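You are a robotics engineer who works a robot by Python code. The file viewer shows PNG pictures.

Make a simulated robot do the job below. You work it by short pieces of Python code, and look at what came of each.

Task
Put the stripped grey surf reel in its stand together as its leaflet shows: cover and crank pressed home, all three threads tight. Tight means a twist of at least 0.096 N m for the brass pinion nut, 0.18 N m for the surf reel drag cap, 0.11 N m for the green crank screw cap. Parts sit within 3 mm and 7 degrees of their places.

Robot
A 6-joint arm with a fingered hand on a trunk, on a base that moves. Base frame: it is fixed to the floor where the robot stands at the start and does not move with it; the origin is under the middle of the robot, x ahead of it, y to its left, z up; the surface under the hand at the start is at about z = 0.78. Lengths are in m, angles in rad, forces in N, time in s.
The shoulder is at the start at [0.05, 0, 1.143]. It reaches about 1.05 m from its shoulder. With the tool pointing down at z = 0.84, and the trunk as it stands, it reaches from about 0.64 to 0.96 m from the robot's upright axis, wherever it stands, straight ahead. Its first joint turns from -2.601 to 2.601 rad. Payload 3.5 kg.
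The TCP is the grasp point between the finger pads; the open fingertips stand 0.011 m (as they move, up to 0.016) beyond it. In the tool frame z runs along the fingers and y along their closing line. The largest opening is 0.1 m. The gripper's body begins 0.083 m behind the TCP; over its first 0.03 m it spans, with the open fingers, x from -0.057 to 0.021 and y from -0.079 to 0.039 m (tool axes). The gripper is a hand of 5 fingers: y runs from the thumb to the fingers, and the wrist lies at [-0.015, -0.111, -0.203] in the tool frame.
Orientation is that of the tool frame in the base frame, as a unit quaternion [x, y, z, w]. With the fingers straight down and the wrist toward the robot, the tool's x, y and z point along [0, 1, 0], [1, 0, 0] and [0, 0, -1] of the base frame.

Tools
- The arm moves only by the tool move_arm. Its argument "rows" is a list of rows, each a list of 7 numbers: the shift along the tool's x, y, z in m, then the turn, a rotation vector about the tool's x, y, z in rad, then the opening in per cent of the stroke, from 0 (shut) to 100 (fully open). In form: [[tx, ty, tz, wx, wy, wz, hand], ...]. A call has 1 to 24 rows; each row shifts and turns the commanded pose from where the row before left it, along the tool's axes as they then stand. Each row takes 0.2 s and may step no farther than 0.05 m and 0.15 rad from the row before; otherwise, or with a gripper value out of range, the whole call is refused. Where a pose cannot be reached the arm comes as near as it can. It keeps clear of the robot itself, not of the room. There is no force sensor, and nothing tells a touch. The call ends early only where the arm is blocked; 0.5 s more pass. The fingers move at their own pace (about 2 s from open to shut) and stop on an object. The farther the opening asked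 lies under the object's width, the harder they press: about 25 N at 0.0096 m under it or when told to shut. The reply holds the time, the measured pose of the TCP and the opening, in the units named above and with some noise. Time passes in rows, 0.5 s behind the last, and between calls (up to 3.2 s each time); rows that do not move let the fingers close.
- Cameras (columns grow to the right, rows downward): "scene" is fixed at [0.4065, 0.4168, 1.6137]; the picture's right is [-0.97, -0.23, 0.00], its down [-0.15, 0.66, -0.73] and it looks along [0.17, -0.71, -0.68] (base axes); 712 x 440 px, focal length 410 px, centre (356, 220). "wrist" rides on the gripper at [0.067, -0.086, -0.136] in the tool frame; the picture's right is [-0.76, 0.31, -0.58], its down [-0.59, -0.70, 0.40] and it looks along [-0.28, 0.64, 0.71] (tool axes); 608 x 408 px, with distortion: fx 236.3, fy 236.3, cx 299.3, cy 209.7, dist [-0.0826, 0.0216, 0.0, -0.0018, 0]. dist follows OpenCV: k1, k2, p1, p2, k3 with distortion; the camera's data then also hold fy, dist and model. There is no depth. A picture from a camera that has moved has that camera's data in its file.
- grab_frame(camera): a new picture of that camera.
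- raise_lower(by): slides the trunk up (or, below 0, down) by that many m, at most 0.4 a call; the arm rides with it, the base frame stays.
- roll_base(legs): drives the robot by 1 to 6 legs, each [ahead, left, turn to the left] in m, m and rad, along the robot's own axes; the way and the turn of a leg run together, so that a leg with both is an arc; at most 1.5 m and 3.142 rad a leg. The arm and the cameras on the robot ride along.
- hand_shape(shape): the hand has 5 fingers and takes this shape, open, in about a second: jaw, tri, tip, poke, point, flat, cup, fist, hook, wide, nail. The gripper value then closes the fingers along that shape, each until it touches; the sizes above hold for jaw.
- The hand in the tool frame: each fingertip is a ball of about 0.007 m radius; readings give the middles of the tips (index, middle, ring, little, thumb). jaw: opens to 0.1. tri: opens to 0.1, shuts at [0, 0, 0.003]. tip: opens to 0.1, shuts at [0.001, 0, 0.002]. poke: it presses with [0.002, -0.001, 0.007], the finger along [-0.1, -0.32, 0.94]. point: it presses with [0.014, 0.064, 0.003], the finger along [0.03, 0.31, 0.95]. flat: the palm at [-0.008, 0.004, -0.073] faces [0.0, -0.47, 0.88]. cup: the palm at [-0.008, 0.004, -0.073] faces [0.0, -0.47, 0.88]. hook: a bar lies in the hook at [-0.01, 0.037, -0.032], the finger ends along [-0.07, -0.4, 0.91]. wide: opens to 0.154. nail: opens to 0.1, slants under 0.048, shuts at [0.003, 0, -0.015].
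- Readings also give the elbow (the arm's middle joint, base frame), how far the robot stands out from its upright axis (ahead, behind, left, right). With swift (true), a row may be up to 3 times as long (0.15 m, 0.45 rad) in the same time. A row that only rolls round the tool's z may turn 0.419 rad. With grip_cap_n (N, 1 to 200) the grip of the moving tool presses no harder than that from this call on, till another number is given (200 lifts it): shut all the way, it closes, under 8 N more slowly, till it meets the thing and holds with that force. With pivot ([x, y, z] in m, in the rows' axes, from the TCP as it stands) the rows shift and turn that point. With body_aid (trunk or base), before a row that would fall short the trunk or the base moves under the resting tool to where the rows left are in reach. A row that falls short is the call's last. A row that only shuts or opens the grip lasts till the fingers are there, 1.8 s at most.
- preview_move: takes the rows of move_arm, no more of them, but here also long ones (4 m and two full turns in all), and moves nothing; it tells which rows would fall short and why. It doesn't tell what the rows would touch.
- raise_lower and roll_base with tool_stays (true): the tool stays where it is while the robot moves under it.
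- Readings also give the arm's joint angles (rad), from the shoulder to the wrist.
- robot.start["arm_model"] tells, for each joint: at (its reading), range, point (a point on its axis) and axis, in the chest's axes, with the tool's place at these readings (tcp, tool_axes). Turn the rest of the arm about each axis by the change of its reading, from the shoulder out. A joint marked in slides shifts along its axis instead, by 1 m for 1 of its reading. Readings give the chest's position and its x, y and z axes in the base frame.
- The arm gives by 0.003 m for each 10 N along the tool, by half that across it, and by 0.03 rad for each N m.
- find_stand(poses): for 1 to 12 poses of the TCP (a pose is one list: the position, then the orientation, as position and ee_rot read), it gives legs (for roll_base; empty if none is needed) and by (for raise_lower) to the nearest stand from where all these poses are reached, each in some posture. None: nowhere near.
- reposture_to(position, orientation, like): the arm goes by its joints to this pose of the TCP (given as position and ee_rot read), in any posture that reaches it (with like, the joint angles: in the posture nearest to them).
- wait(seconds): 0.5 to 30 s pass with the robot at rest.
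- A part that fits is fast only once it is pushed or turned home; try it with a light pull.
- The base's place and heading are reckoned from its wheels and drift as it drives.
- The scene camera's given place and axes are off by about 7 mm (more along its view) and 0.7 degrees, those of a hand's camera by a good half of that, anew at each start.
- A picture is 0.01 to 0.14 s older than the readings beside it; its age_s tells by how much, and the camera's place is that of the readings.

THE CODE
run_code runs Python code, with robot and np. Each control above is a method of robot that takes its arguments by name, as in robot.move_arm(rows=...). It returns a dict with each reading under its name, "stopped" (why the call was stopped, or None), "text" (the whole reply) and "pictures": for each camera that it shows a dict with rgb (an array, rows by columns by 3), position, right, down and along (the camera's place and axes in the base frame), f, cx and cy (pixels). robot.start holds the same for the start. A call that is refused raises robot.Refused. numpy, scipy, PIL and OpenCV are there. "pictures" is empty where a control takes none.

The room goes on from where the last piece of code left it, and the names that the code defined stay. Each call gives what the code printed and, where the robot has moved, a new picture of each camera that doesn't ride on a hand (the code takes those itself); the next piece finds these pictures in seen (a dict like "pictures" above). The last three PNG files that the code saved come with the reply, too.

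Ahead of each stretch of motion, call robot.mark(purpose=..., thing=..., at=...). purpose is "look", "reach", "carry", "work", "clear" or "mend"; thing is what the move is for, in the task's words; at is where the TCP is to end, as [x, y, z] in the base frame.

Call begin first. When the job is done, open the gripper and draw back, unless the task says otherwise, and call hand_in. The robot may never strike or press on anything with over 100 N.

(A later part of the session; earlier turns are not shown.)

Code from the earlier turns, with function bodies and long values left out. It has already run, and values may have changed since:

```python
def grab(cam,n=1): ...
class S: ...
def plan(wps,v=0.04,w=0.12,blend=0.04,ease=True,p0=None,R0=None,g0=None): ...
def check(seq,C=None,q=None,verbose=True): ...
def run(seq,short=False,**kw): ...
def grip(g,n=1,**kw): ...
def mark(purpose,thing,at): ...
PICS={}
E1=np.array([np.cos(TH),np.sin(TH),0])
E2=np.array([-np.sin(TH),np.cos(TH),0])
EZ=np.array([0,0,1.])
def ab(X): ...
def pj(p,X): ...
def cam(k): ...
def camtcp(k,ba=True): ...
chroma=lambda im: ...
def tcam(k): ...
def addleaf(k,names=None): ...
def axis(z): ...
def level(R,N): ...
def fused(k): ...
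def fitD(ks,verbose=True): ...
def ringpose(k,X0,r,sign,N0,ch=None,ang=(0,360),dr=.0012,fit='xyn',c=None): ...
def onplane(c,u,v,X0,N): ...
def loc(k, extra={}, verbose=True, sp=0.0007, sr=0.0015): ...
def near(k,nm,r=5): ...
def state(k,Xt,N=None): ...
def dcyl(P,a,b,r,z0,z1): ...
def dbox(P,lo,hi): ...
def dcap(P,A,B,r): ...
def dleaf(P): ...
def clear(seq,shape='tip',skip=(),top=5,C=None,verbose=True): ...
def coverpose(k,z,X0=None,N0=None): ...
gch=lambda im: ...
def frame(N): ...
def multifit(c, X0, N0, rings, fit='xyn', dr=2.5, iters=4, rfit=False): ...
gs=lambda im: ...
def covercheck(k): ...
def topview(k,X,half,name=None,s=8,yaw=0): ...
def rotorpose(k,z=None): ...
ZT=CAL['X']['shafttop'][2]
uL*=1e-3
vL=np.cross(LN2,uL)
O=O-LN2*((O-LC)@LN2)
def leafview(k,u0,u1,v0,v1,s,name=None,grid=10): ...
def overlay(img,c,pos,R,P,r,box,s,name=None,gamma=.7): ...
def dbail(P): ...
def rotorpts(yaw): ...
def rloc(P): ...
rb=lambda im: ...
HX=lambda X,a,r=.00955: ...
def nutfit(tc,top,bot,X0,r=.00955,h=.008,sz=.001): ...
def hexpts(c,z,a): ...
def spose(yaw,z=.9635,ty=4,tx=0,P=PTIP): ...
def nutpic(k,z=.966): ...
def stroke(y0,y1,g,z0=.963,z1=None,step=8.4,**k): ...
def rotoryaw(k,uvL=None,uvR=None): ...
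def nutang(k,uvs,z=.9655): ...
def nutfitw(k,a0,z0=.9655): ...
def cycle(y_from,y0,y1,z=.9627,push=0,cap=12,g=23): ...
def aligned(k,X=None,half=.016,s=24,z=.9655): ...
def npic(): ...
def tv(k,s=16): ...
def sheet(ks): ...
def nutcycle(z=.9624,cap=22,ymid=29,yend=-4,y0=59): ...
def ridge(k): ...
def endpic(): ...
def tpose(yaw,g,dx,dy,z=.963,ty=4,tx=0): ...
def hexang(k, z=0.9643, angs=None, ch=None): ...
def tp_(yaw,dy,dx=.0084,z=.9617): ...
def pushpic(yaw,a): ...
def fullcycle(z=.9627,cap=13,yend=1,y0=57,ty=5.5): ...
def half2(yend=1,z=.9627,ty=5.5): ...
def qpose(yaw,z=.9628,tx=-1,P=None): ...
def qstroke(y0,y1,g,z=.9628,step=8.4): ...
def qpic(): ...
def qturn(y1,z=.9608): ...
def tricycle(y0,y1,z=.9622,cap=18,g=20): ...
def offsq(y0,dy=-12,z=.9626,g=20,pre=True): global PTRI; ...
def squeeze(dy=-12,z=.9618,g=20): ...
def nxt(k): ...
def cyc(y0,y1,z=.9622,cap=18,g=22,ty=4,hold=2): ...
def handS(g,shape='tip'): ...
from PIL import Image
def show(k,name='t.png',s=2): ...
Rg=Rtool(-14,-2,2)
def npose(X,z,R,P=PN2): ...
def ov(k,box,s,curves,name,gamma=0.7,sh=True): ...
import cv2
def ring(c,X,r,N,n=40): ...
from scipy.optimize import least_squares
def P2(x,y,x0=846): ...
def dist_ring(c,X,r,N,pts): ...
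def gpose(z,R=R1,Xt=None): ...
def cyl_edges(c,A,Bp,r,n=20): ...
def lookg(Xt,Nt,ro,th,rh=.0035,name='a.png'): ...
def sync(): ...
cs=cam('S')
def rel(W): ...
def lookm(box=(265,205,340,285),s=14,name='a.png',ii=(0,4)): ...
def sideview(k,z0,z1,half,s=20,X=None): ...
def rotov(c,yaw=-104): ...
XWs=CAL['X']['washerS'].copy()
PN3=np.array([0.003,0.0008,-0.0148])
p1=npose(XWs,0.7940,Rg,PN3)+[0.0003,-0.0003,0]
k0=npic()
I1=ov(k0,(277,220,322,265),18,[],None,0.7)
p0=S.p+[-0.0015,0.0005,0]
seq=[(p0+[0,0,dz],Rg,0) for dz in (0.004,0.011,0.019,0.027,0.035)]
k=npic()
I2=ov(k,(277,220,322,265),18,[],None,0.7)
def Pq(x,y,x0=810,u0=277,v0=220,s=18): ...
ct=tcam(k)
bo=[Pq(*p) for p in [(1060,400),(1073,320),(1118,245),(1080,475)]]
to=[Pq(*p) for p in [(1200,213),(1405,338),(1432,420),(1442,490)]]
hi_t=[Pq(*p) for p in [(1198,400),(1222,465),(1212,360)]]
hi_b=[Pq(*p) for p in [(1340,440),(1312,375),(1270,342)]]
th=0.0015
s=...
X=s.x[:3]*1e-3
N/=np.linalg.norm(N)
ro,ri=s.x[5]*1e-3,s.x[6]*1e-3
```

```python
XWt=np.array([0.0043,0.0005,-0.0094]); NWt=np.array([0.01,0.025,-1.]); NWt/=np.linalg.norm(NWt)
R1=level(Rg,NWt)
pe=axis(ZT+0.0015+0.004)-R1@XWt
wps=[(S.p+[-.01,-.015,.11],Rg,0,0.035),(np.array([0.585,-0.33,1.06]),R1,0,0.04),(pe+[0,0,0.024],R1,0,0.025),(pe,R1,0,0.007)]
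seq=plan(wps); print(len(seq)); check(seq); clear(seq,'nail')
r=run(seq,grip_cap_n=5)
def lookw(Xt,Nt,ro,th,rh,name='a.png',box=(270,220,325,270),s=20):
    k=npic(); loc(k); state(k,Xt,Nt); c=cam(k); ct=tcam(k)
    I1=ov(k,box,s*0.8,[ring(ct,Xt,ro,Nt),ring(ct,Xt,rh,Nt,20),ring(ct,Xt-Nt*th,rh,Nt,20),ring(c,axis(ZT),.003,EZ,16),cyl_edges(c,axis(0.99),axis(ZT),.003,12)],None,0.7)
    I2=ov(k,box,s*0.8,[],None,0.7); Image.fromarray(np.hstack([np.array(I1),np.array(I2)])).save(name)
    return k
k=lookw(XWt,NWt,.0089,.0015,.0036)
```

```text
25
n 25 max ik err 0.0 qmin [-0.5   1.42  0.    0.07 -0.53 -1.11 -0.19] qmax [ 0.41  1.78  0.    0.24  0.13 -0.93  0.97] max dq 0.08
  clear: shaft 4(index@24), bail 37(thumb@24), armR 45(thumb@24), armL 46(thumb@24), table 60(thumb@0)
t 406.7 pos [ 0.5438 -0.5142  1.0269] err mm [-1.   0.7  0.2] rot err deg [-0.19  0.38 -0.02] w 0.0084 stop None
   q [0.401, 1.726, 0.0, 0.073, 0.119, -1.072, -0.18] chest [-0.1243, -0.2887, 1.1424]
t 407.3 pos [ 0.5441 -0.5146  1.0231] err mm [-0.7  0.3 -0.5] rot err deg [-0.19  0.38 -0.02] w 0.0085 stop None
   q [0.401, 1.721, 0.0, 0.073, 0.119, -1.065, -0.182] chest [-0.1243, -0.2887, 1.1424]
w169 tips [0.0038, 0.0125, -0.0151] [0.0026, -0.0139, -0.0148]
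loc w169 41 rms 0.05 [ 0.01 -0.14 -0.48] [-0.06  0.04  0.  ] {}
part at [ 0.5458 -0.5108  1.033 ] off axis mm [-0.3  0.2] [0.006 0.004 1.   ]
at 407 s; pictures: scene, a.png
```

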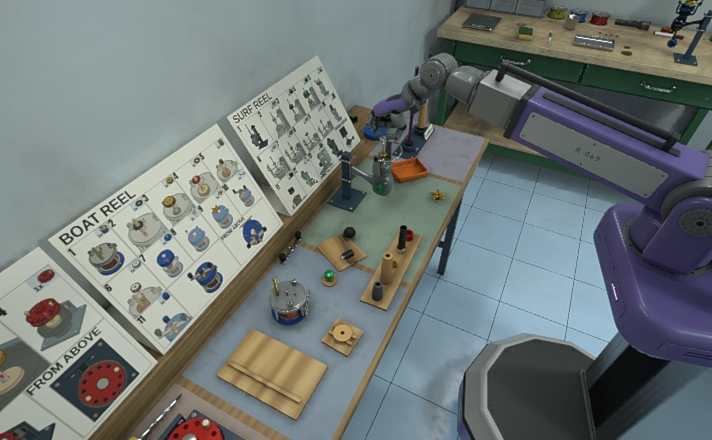

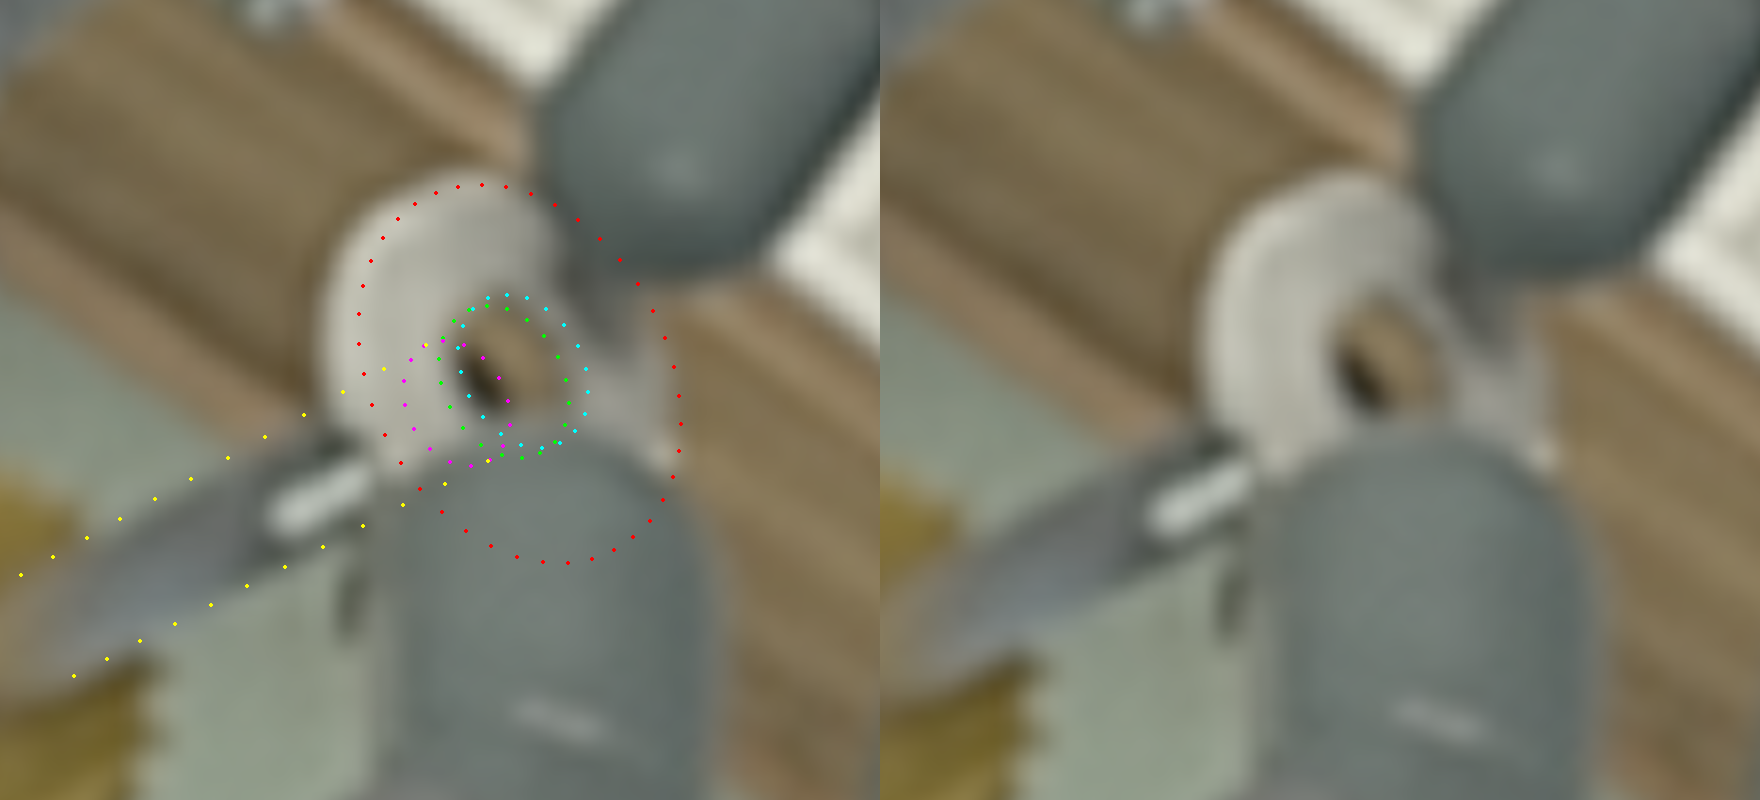

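```python
XWt=np.array([0.0050,0.0008,-0.0094])
p0=S.p+[-0.0002,-0.0009,0]
seq=[(p0+[0,0,-dz],R1,0) for dz in (0.0015,0.0027,0.0035)]
r=run(seq,grip_cap_n=5)
k=lookw(XWt,NWt,.0089,.0015,.0036)
```

```text
t 408.4 pos [ 0.5427 -0.5142  1.0213] err mm [-1.9  1.6  1.2] rot err deg [-0.19  0.38 -0.02] w 0.0093 stop None
   q [0.403, 1.714, 0.0, 0.072, 0.12, -1.058, -0.185] chest [-0.1248, -0.2885, 1.1425]
w170 tips [0.0038, 0.0125, -0.0151] [0.0025, -0.0122, -0.0171]
loc w170 40 rms 0.05 [-0.08  0.12 -0.7 ] [-0.02  0.03  0.06] {}
part at [ 0.5454 -0.5107  1.0297] off axis mm [-0.7  0.2] [0.0051 0.0039 1.    ]
at 408 s; pictures: scene, a.png
```

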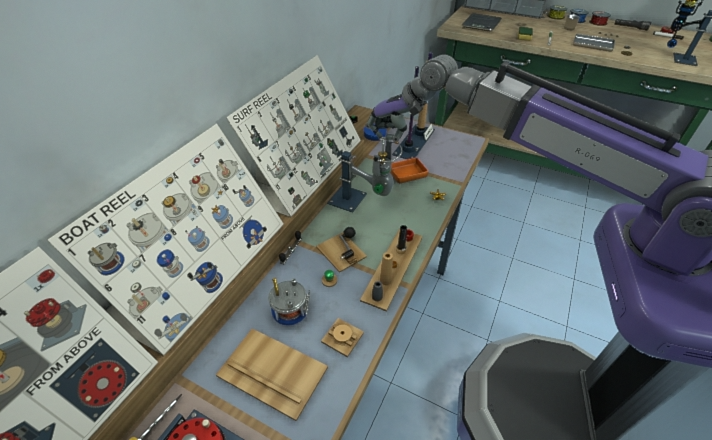

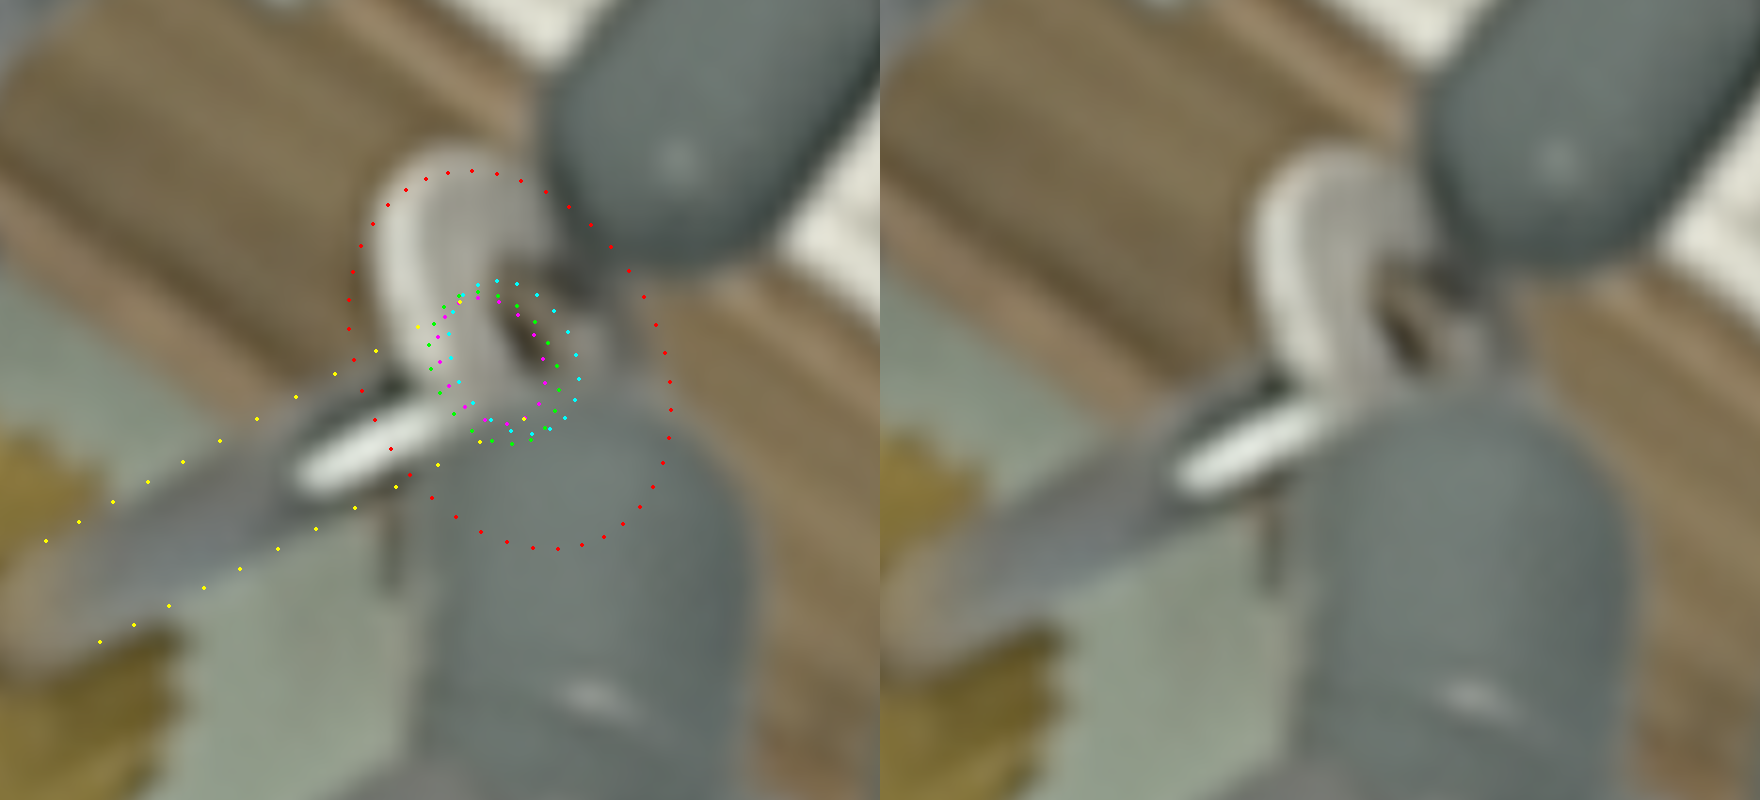

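```python
PICS[k]['rgb']=grab('wrist',20)['rgb']
c=cam(k); tp,Rt=camtcp(k)
ov(k,(283,222,317,256),34,[ring(c,axis(ZT),.003,EZ,16)],'a.png',0.7)
ps=grab('scene',16); PICS['sc170']=ps
u,v=pj(cs,axis(ZT))[0]
ov(ps,(int(u)-13,int(v)-13,int(u)+13,int(v)+13),34,[[[u,v]]],'b.png',0.7)
tips=np.array(PICS[k]['tips']); print([rel(tp+Rt@tips[i]) for i in (0,4)])
```

```text
[array([10.9, -1.1,  8.1]), array([-13.9,  -2.5,   9.5])]
at 408 s; pictures: a.png, b.png
```

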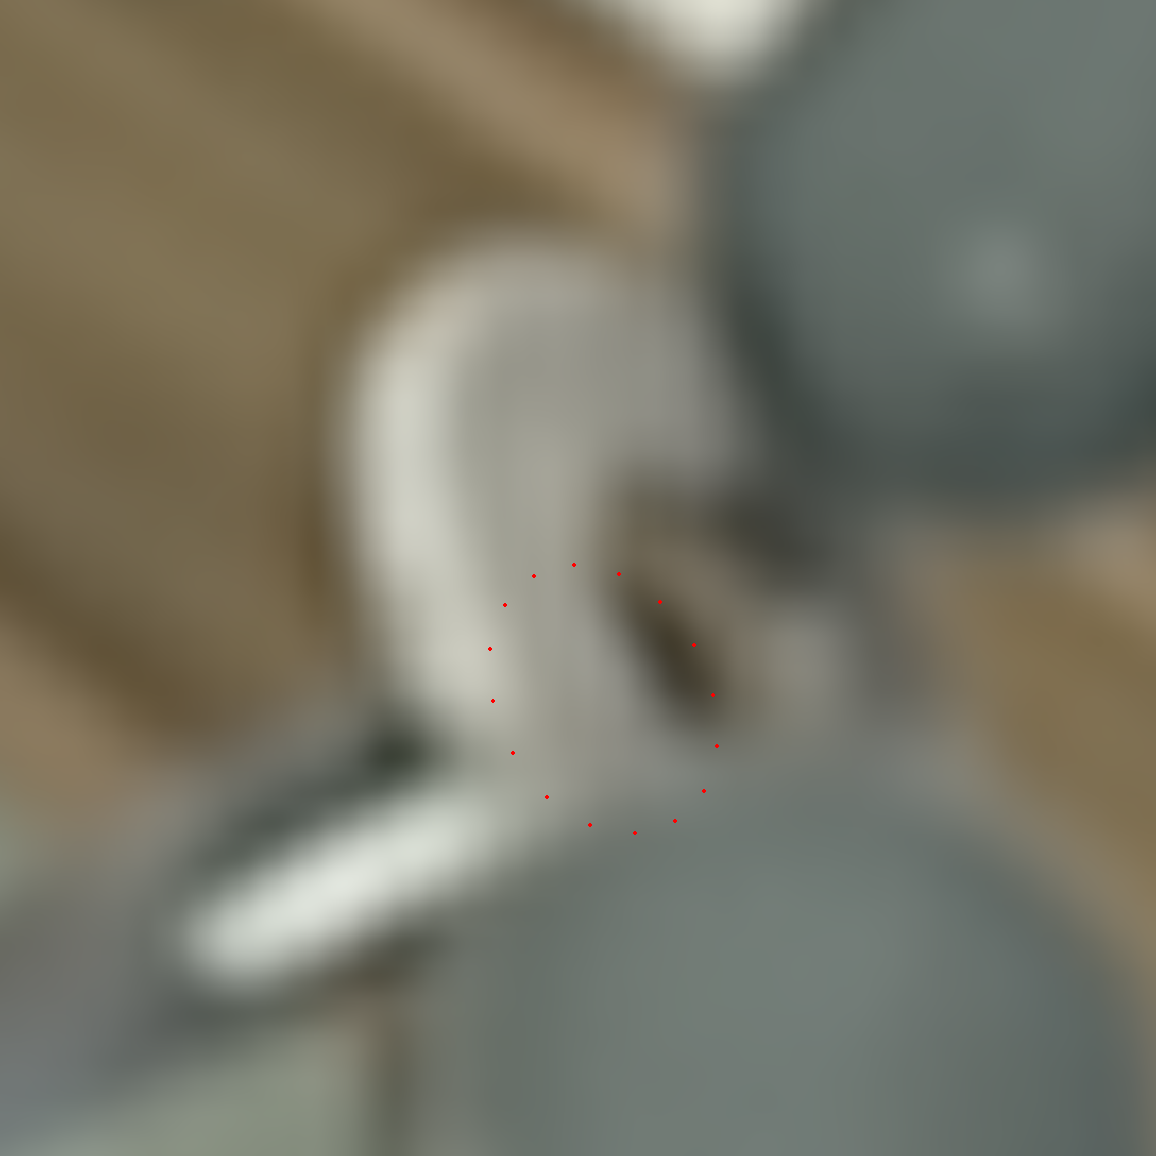

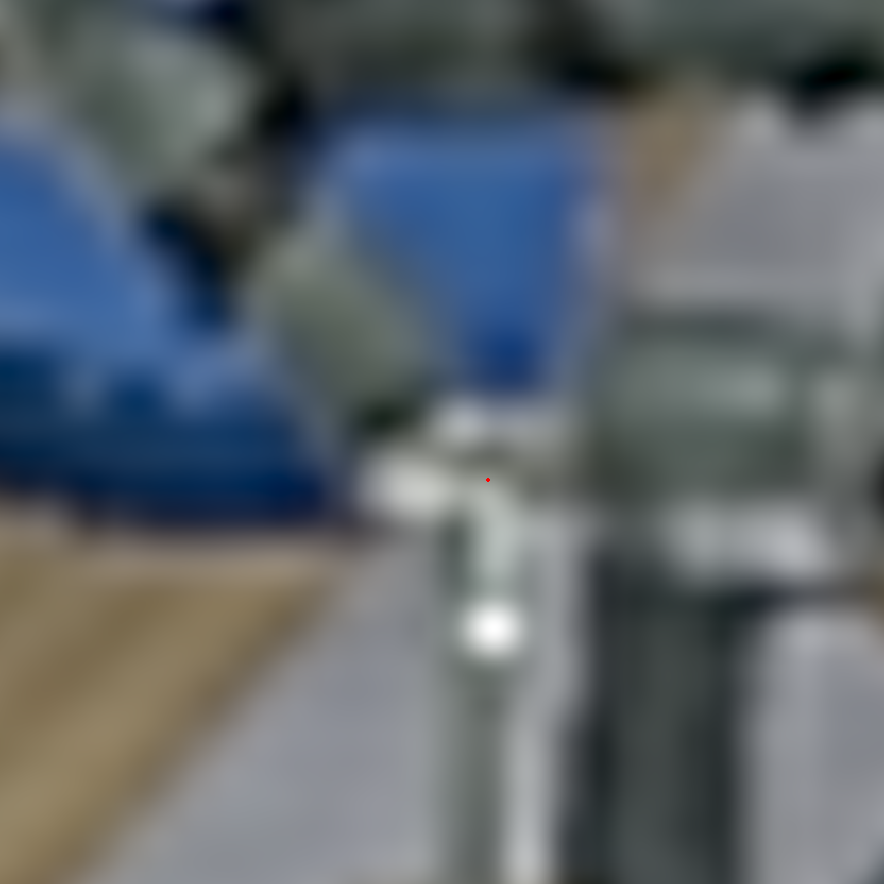

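```python
Q=lambda x,y: Pq(x,y,0,283,222,34)
bo=[Q(*p) for p in [(335,450),(350,350),(410,280),(360,630),(400,700)]]
to=[Q(*p) for p in [(455,420),(470,560),(500,650),(480,330),(530,232),(630,262),(950,620),(975,720)]]
hi_t=[Q(*p) for p in [(605,560),(620,480),(640,680),(690,740)]]
hi_b=[Q(*p) for p in [(760,650),(715,565)]]
tt=np.linspace(0,2*np.pi,72,endpoint=False); edge=axis(ZT)+.003*np.c_[np.cos(tt),np.sin(tt),0*tt]
for zc in (0.5,1.5,2.5,3.5):
    def f(x):
        X=axis(ZT)+(x[0]*E1+x[1]*E2+zc*EZ)*1e-3; N=x[2]*E1+x[3]*E2+EZ; N/=np.linalg.norm(N); ro,ri,th=x[4]*1e-3,x[5]*1e-3,x[6]*1e-3
        e=dist_ring(c,X,ro,N,to)+dist_ring(c,X-N*th,ro,N,bo)+dist_ring(c,X,ri,N,hi_t)+dist_ring(c,X-N*th,ri,N,hi_b)
        return e+[(x[4]-8.9)/.3*.3,(x[5]-3.55)/.2*.3,(x[6]-1.6)/.3*.3]
    s=least_squares(f,[1,-1,.3,-.3,8.9,3.55,1.6],diff_step=1e-2); x=s.x
    X=axis(ZT)+(x[0]*E1+x[1]*E2+zc*EZ)*1e-3; N=x[2]*E1+x[3]*E2+EZ; N/=np.linalg.norm(N)
    h=(edge-X)@N+x[6]*1e-3; rr=np.linalg.norm((edge-X)-np.outer((edge-X)@N,N),axis=1)
    print(zc,np.round(x,2),'rms',np.sqrt(np.mean(s.fun**2)).round(2),'tilt',np.degrees(np.arccos(N[2])).round(),'edge max h under solid',np.round(1e3*np.max(np.where(rr>x[5]*1e-3,h,-1)),2),'max r',(1e3*rr.max()).round(2), 'tool',np.round(1e3*Rt.T@(X-tp),1))
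ov(k,(283,222,317,256),30,[ring(c,X,x[4]*1e-3,N),ring(c,X,x[5]*1e-3,N,20),ring(c,X-N*x[6]*1e-3,x[5]*1e-3,N,20),ring(c,X-N*x[6]*1e-3,x[4]*1e-3,N)],'a.png',0.7)
```

```text
0.5 [ 3.37 -1.63  0.22 -0.18  9.09  3.91  2.38] rms 0.48 tilt 16.0 edge max h under solid 1.27 max r 6.37 tool [ 3.3  4.8 -7.7]
1.5 [ 2.6  -1.15  0.22 -0.18  9.02  3.89  2.38] rms 0.47 tilt 16.0 edge max h under solid 0.36 max r 5.24 tool [ 3.8  4.1 -8.7]
2.5 [ 1.81 -0.67  0.23 -0.18  8.99  3.89  2.36] rms 0.47 tilt 16.0 edge max h under solid -0.73 max r 4.14 tool [ 4.3  3.3 -9.7]
3.5 [ 0.99 -0.22  0.23 -0.18  8.97  3.89  2.34] rms 0.47 tilt 16.0 edge max h under solid -1000.0 max r 3.45 tool [  4.7   2.5 -10.7]
at 408 s; pictures: a.png
```

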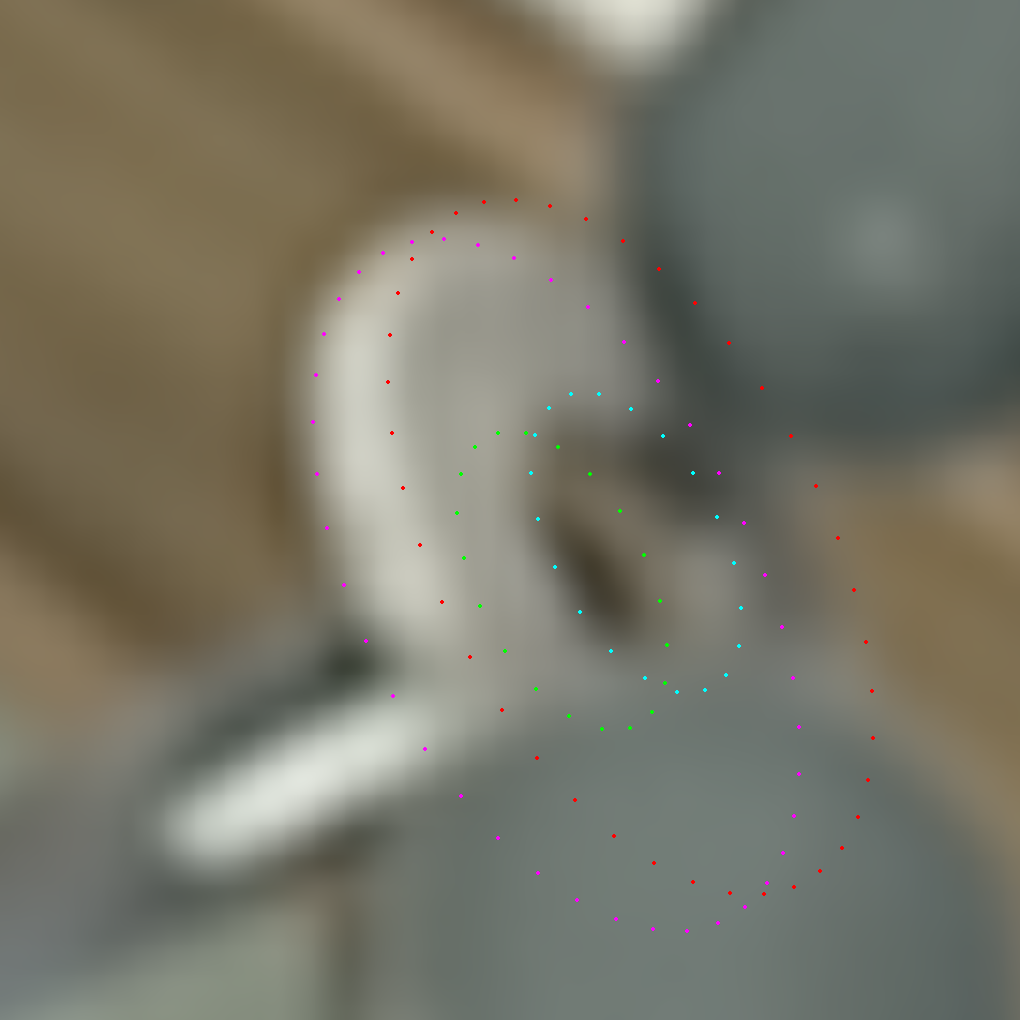

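```python
mark('mend','white washer',S.p-0.0018*E1)
p0=S.p.copy()
seq=[(p0+[0,0,0.0015],R1,0),(p0-0.001*E1+0.0003*E2+[0,0,0.0028],R1,0),(p0-0.002*E1+0.0004*E2+[0,0,0.0028],R1,0)]
r=run(seq,grip_cap_n=5)
def lookw2(name='a.png'):
    k=npic(); PICS[k]['rgb']=grab('wrist',16)['rgb']; loc(k); c=cam(k); tp,Rt=camtcp(k); tips=np.array(PICS[k]['tips']); print('tcp rel',rel(tp),[rel(tp+Rt@tips[i]) for i in (0,4)])
    ov(k,(283,222,317,256),34,[ring(c,axis(ZT),.003,EZ,16)],name,0.7); return k
k=lookw2()
```

```text
t 409.3 pos [ 0.5417 -0.5144  1.0229] err mm [-1.1  0.6 -0. ] rot err deg [-0.19  0.38 -0.02] w 0.008 stop None
   q [0.403, 1.719, 0.0, 0.07, 0.119, -1.063, -0.183] chest [-0.1243, -0.2887, 1.1424]
w171 tips [0.0038, 0.0125, -0.0151] [0.003, -0.013, -0.0159]
loc w171 40 rms 0.05 [-0.72  0.4  -0.41] [-0.02  0.01  0.05] {}
tcp rel [-2.6 -4.4 -5. ] [array([ 9.6, -0.7, 10.4]), array([-15.9,  -1.5,  10.6])]
at 409 s; pictures: scene, a.png
```

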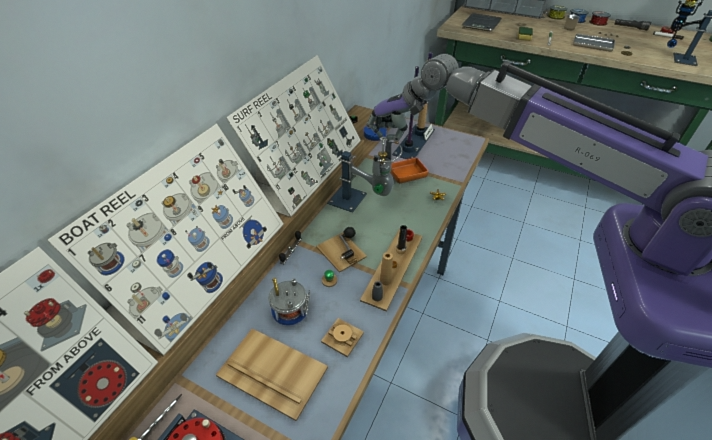

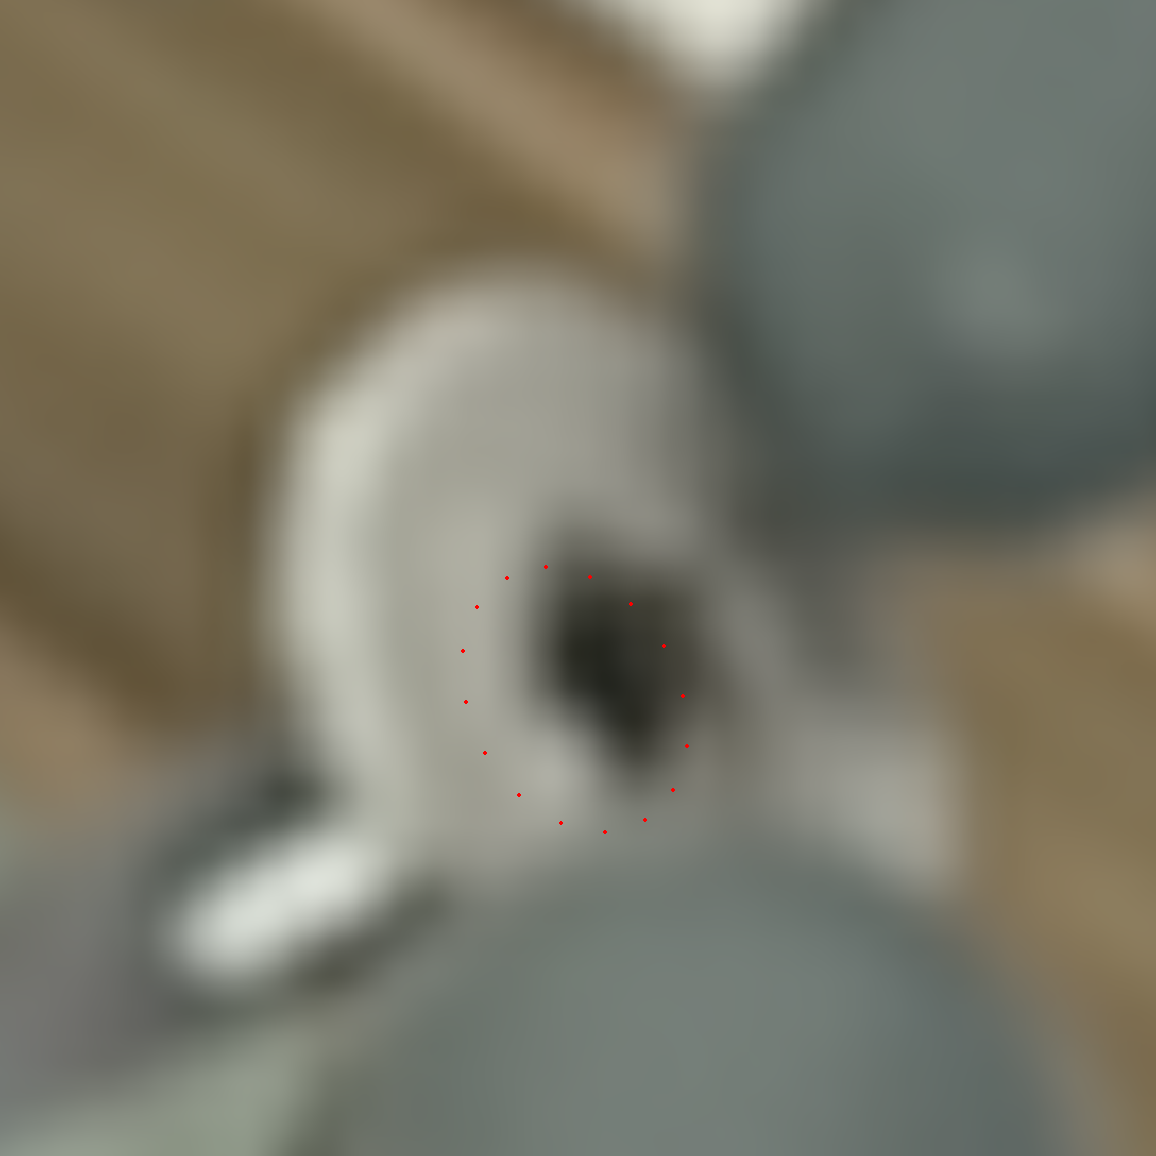

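```python
c=cam(k); tp,Rt=camtcp(k)
bo=[Q(*p) for p in [(268,560),(285,440),(340,355),(420,290),(285,690)]]
to=[Q(*p) for p in [(375,540),(400,430),(380,680),(520,258),(620,290),(930,620),(958,780),(965,880)]]
hi_t=[Q(*p) for p in [(520,640),(535,540),(545,720)]]
hi_b=[Q(*p) for p in [(700,620)]]
def fitw(zs):
  for zc in zs:
    def f(x):
        X=axis(ZT)+(x[0]*E1+x[1]*E2+zc*EZ)*1e-3; N=x[2]*E1+x[3]*E2+EZ; N/=np.linalg.norm(N); ro,ri,th=x[4]*1e-3,x[5]*1e-3,x[6]*1e-3
        e=dist_ring(c,X,ro,N,to)+dist_ring(c,X-N*th,ro,N,bo)+dist_ring(c,X,ri,N,hi_t)+dist_ring(c,X-N*th,ri,N,hi_b)
        return e+[(x[4]-8.9)/.3*.3,(x[5]-3.65)/.2*.3,(x[6]-2)/.3*.3]
    s=least_squares(f,[1,-1,.1,-.1,8.9,3.55,1.6],diff_step=1e-2); x=s.x
    X=axis(ZT)+(x[0]*E1+x[1]*E2+zc*EZ)*1e-3; N=x[2]*E1+x[3]*E2+EZ; N/=np.linalg.norm(N)
    h=(edge-X)@N+x[6]*1e-3; rr=np.linalg.norm((edge-X)-np.outer((edge-X)@N,N),axis=1)
    print(zc,np.round(x,2),'rms',np.sqrt(np.mean(s.fun**2)).round(2),'tilt',np.degrees(np.arccos(N[2])).round(),'edge max h under solid',np.round(1e3*np.max(np.where(rr>x[5]*1e-3,h,-1)),2),'max r',(1e3*rr.max()).round(2), 'tool',np.round(1e3*Rt.T@(X-tp),1))
  return X,N,x
X,N,x=fitw((0.5,1.5,3.5,2.5))
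ov(k,(283,222,317,256),30,[ring(c,X,x[4]*1e-3,N),ring(c,X,x[5]*1e-3,N,20),ring(c,X-N*x[6]*1e-3,x[5]*1e-3,N,20),ring(c,X-N*x[6]*1e-3,x[4]*1e-3,N)],'a.png',0.7)
ps=grab('scene',16); PICS['sc171']=ps
ov(ps,(int(u)-13,int(v)-13,int(u)+13,int(v)+13),34,[[[u,v]],ring(cs,X,.009,N)],'b.png',0.7)
```

```text
0.5 [ 1.96 -1.45  0.06 -0.14  9.19  4.12  2.44] rms 0.42 tilt 9.0 edge max h under solid 1.77 max r 5.33 tool [ 3.   4.6 -5.4]
1.5 [ 1.13 -1.01  0.07 -0.14  9.17  4.13  2.44] rms 0.42 tilt 9.0 edge max h under solid 0.5 max r 4.27 tool [ 3.4  3.8 -6.4]
3.5 [-0.38 -0.05  0.07 -0.14  9.05  4.11  2.41] rms 0.4 tilt 9.0 edge max h under solid -1000.0 max r 3.75 tool [ 4.4  2.4 -8.4]
2.5 [ 0.37 -0.53  0.07 -0.14  9.12  4.12  2.43] rms 0.41 tilt 9.0 edge max h under solid -1000.0 max r 3.23 tool [ 3.9  3.1 -7.4]
at 409 s; pictures: a.png, b.png
```

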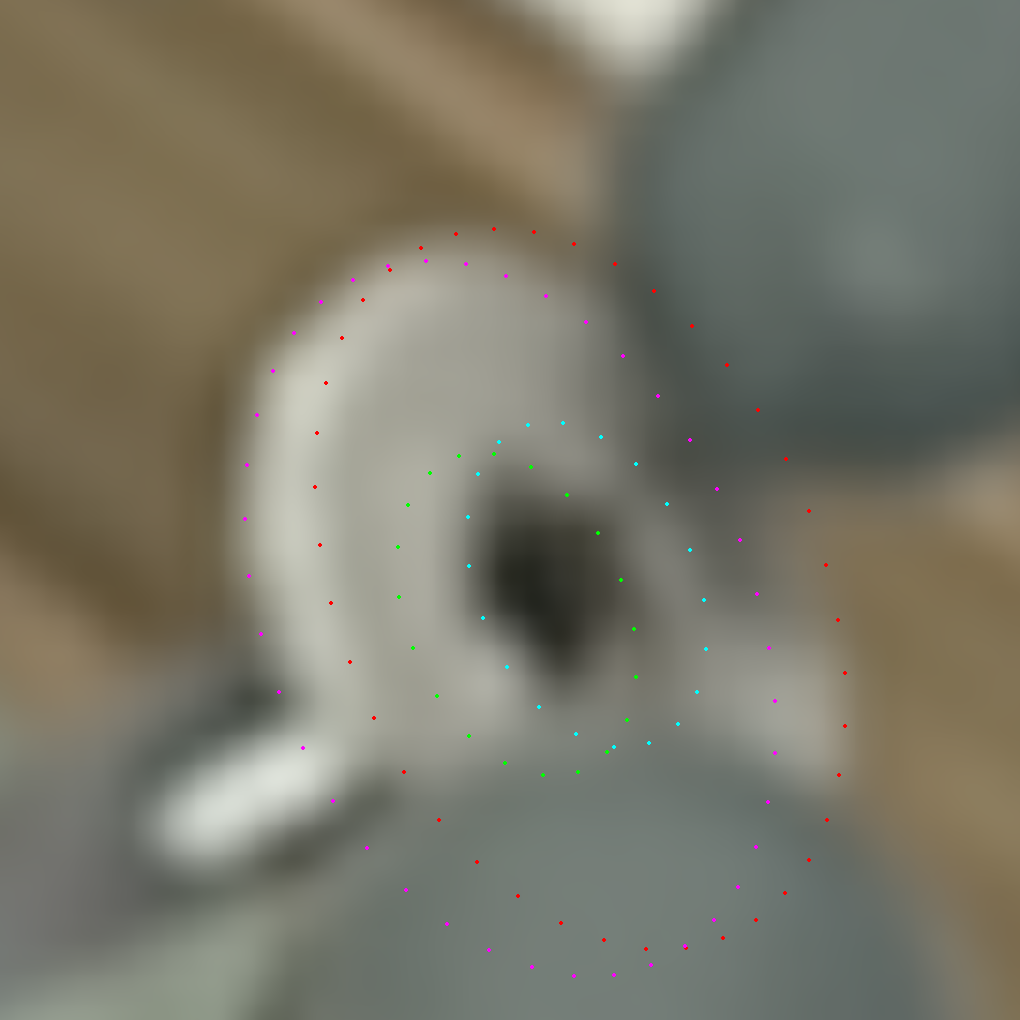

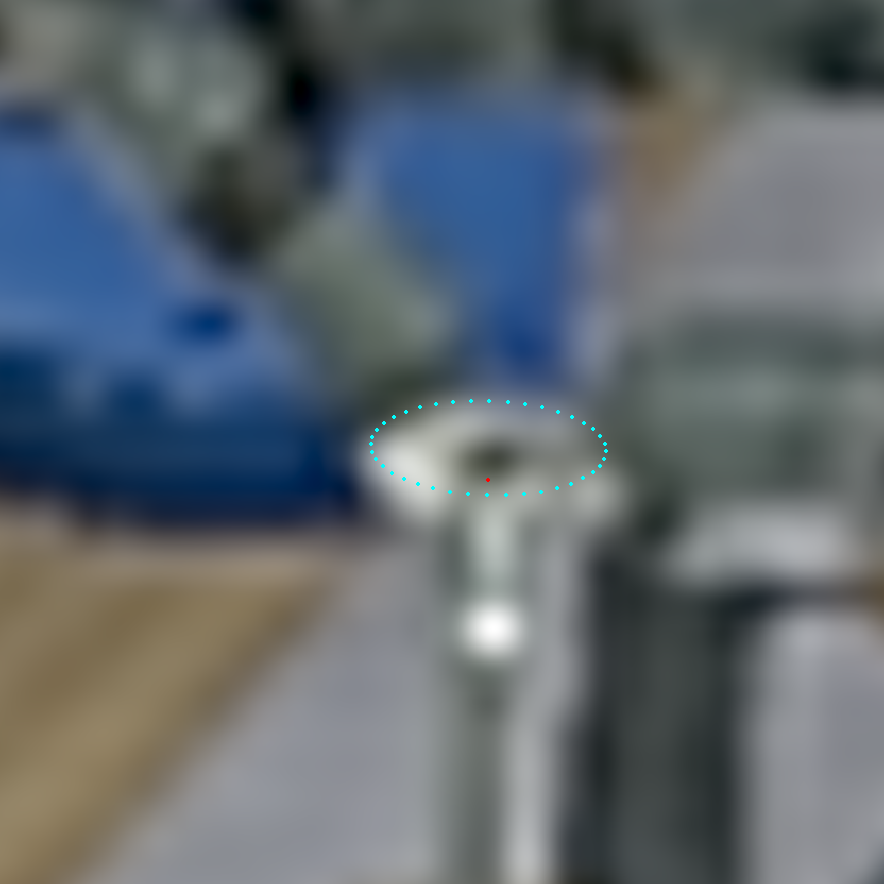

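```python
mark('carry','white washer',S.p-[0,0,0.012])
p0=S.p+0.0002*E2
seq=[(p0+[0,0,-dz],R1,0) for dz in (0.0015,0.003,0.0042)]
r=run(seq,grip_cap_n=5)
k=lookw2()
```

```text
t 410.1 pos [ 0.5432 -0.5153  1.0183] err mm [ 0.4 -0.5 -0.4] rot err deg [-0.19  0.38 -0.02] w 0.008 stop None
   q [0.401, 1.712, 0.0, 0.07, 0.119, -1.058, -0.183] chest [-0.1242, -0.2888, 1.1424]
w172 tips [0.0045, 0.0116, -0.0136] [0.0027, -0.012, -0.0154]
loc w172 39 rms 0.05 [ 1.16  0.61 -0.42] [ 0.06 -0.04  0.06] {}
tcp rel [-2.6 -4.  -9.1] [array([8.7, 0.5, 4.7]), array([-14.9,  -1.4,   6. ])]
at 410 s; pictures: scene, a.png
```

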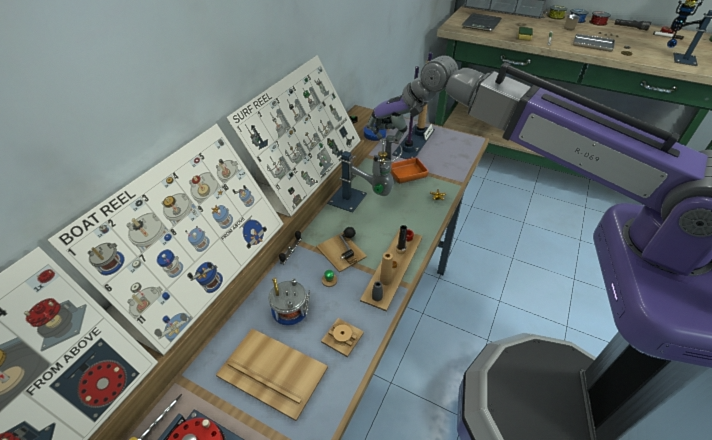

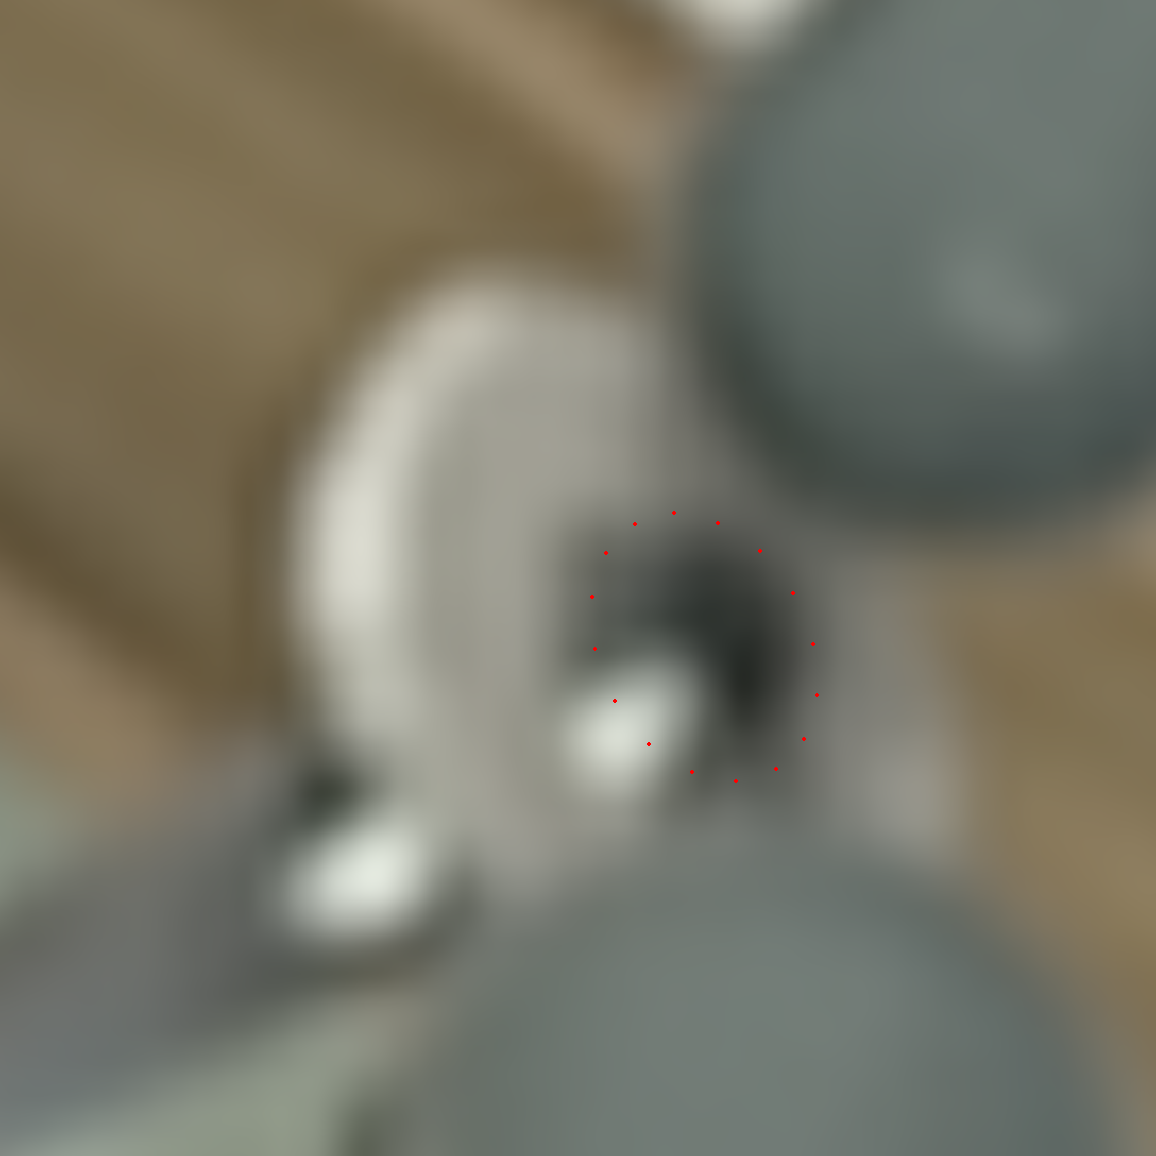

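```python
p1=S.p+[0,0,-0.0022]
seq=[(p1,R1,0),(p1,R1,0),(p1,R1,20),(p1,R1,20)]
r=run(seq,grip_cap_n=5)
k=npic(); loc(k); c=cam(k)
I1=ov(k,(240,225,320,300),11,[ring(c,axis(0.9845),.009,EZ),ring(c,axis(0.9825),.0122,EZ)],None,0.8)
I2=ov(k,(240,225,320,300),11,[],None,0.8); Image.fromarray(np.hstack([np.array(I1),np.array(I2)])).save('a.png')
```

```text
t 412.1 pos [ 0.5427 -0.5142  1.0165] err mm [-0.1  0.6 -0. ] rot err deg [-0.19  0.38 -0.02] w 0.0206 stop None
   q [0.403, 1.707, 0.0, 0.07, 0.12, -1.051, -0.185] chest [-0.1243, -0.2887, 1.1424]
w173 tips [0.0041, 0.018, -0.0139] [0.0036, -0.0184, -0.015]
loc w173 39 rms 0.05 [ 0.74 -0.86 -1.  ] [-0.01 -0.   -0.01] {}
at 412 s; pictures: scene, a.png
```

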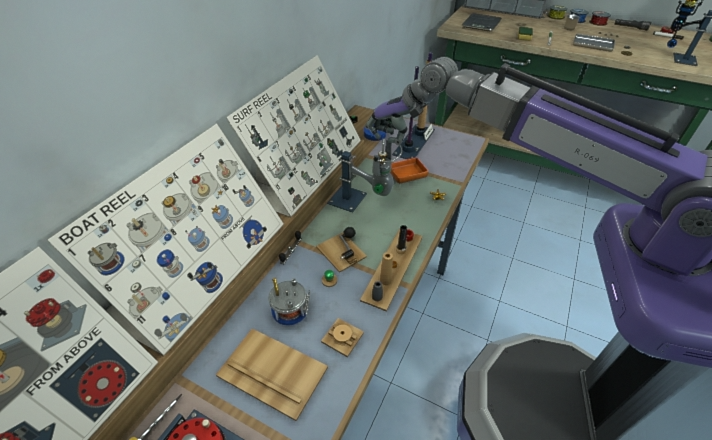

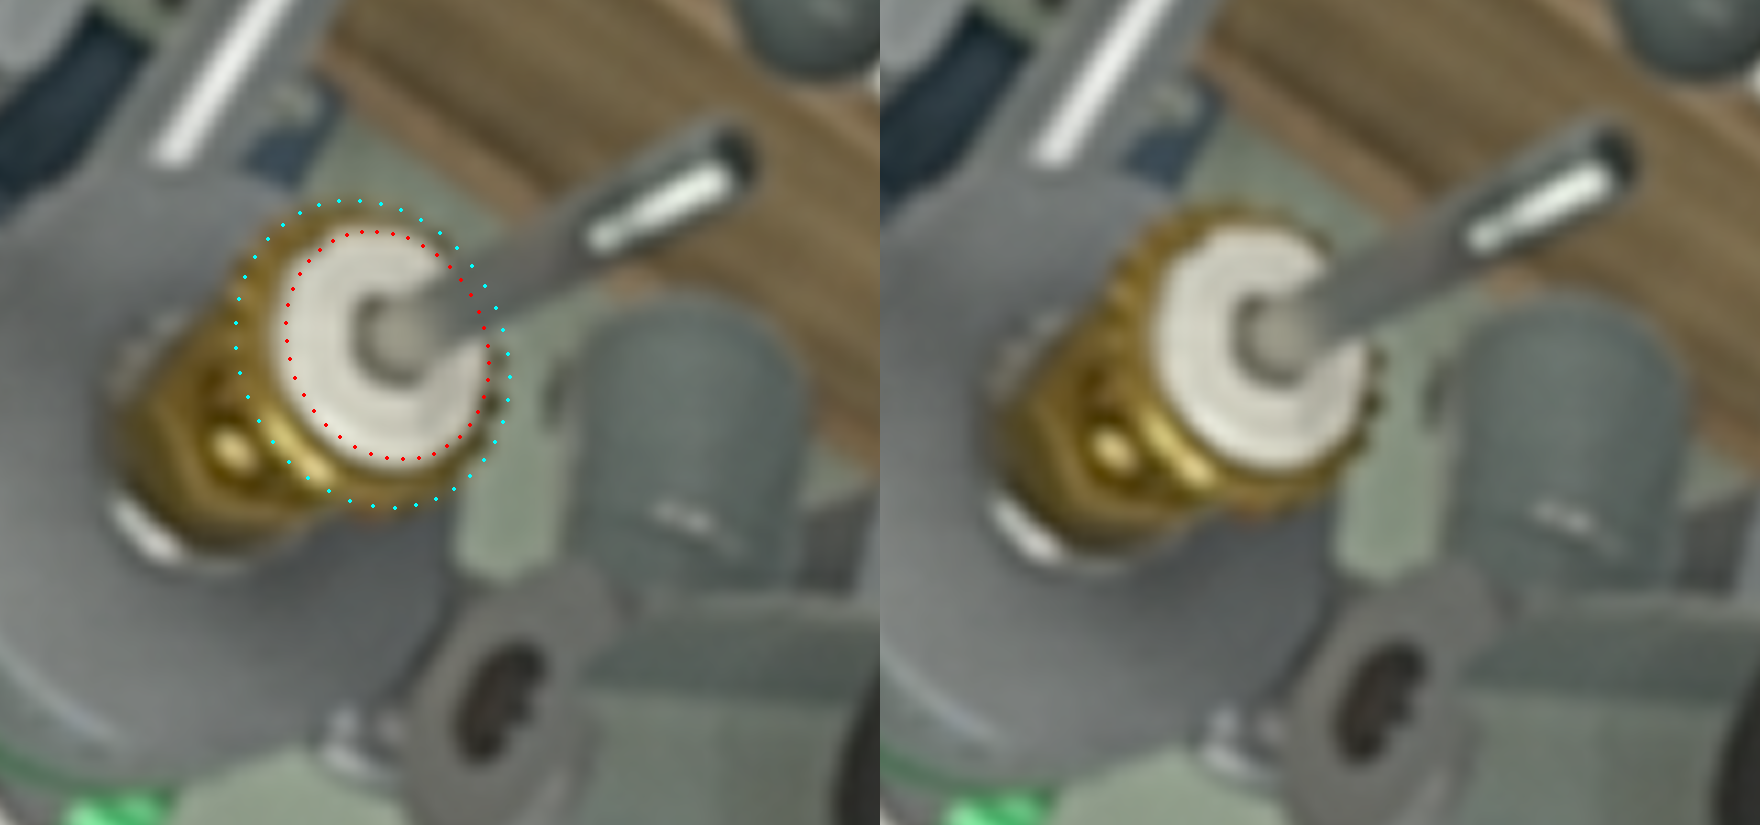

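```python
def leafimg(k,u0,u1,v0,v1,s):
    c=cam(k); us=np.arange(u0,u1,1/s); vs=np.arange(v1,v0,-1/s)
    G=O+us[None,:,None]*uL+vs[:,None,None]*vL
    uv=pj(c,G.reshape(-1,3)).reshape(len(vs),len(us),2).astype(np.float32)
    im=np.clip(PICS[k]['rgb'],0,255).astype(np.float32); bl=cv2.GaussianBlur(im,(0,0),1.2); im=np.clip(im+1.2*(im-bl),0,255)
    return np.clip(cv2.remap(im,uv[...,0],uv[...,1],cv2.INTER_CUBIC),0,255).astype(np.uint8)
# which stored pictures see each panel best (unoccluded judged by brightness)
def best(u0,u1,v0,v1,n=6):
    res=[]
    for k in PICS:
        if not k.startswith('w') or 'tcp' not in PICS[k] or k=='w158b': continue
        c=cam(k); G=np.array([O+u*uL+v*vL for u in (u0,u1) for v in (v0,v1)])
        if np.min((G-c['position'])@c['along'])<0.03: continue
        uv=pj(c,G)
        if uv.min()<0 or uv[:,0].max()>607 or uv[:,1].max()>407: continue
        area=cv2.contourArea(uv[[0,1,3,2]].astype(np.float32))
        im=leafimg(k,u0,u1,v0,v1,0.5); fr=np.mean(im.mean(2)>150)
        res.append((k,round(area**.5),round(fr,2)))
    m=max(r[2] for r in res)
    return sorted([r for r in res if r[2]>m-0.12],key=lambda r:-r[1])[:n]
for nm,b in {'p10':(270,345,85,165),'p11':(5,70,5,85),'p12':(70,140,5,85),'p13':(140,205,5,85),'fin':(205,275,5,85),'above':(275,345,5,85)}.items():
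    print(nm,best(*b))
Image.fromarray(leafimg('w35',-5,360,-5,285,4.5)).save('a.png')
```

```text
p10 [('w33', 70, np.float64(0.73)), ('w26', 60, np.float64(0.78)), ('w27', 60, np.float64(0.78)), ('w66', 60, np.float64(0.78)), ('w11', 59, np.float64(0.74)), ('w12', 59, np.float64(0.72))]
p11 [('w114', 74, np.float64(0.74)), ('w125', 74, np.float64(0.74)), ('w126', 74, np.float64(0.75)), ('w127', 74, np.float64(0.74)), ('w139', 74, np.float64(0.74)), ('w124', 64, np.float64(0.74))]
p12 [('w114', 66, np.float64(0.7)), ('w127', 66, np.float64(0.7)), ('w139', 66, np.float64(0.7)), ('w125', 65, np.float64(0.7)), ('w126', 65, np.float64(0.71)), ('w124', 60, np.float64(0.69))]
p13 [('w66', 73, np.float64(0.7)), ('w114', 56, np.float64(0.69)), ('w125', 55, np.float64(0.69)), ('w126', 55, np.float64(0.7)), ('w127', 55, np.float64(0.69)), ('w139', 55, np.float64(0.69))]
fin [('w35', 85, np.float64(0.4)), ('w36', 85, np.float64(0.4)), ('w34', 73, np.float64(0.4)), ('w33', 61, np.float64(0.4)), ('w66', 60, np.float64(0.36)), ('w1', 53, np.float64(0.42))]
above [('w68', 66, np.float64(0.67)), ('w69', 66, np.float64(0.67)), ('w70', 65, np.float64(0.68)), ('w74', 64, np.float64(0.67)), ('w35', 63, np.float64(0.67)), ('w36', 63, np.float64(0.68))]
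at 412 s; pictures: a.png
```

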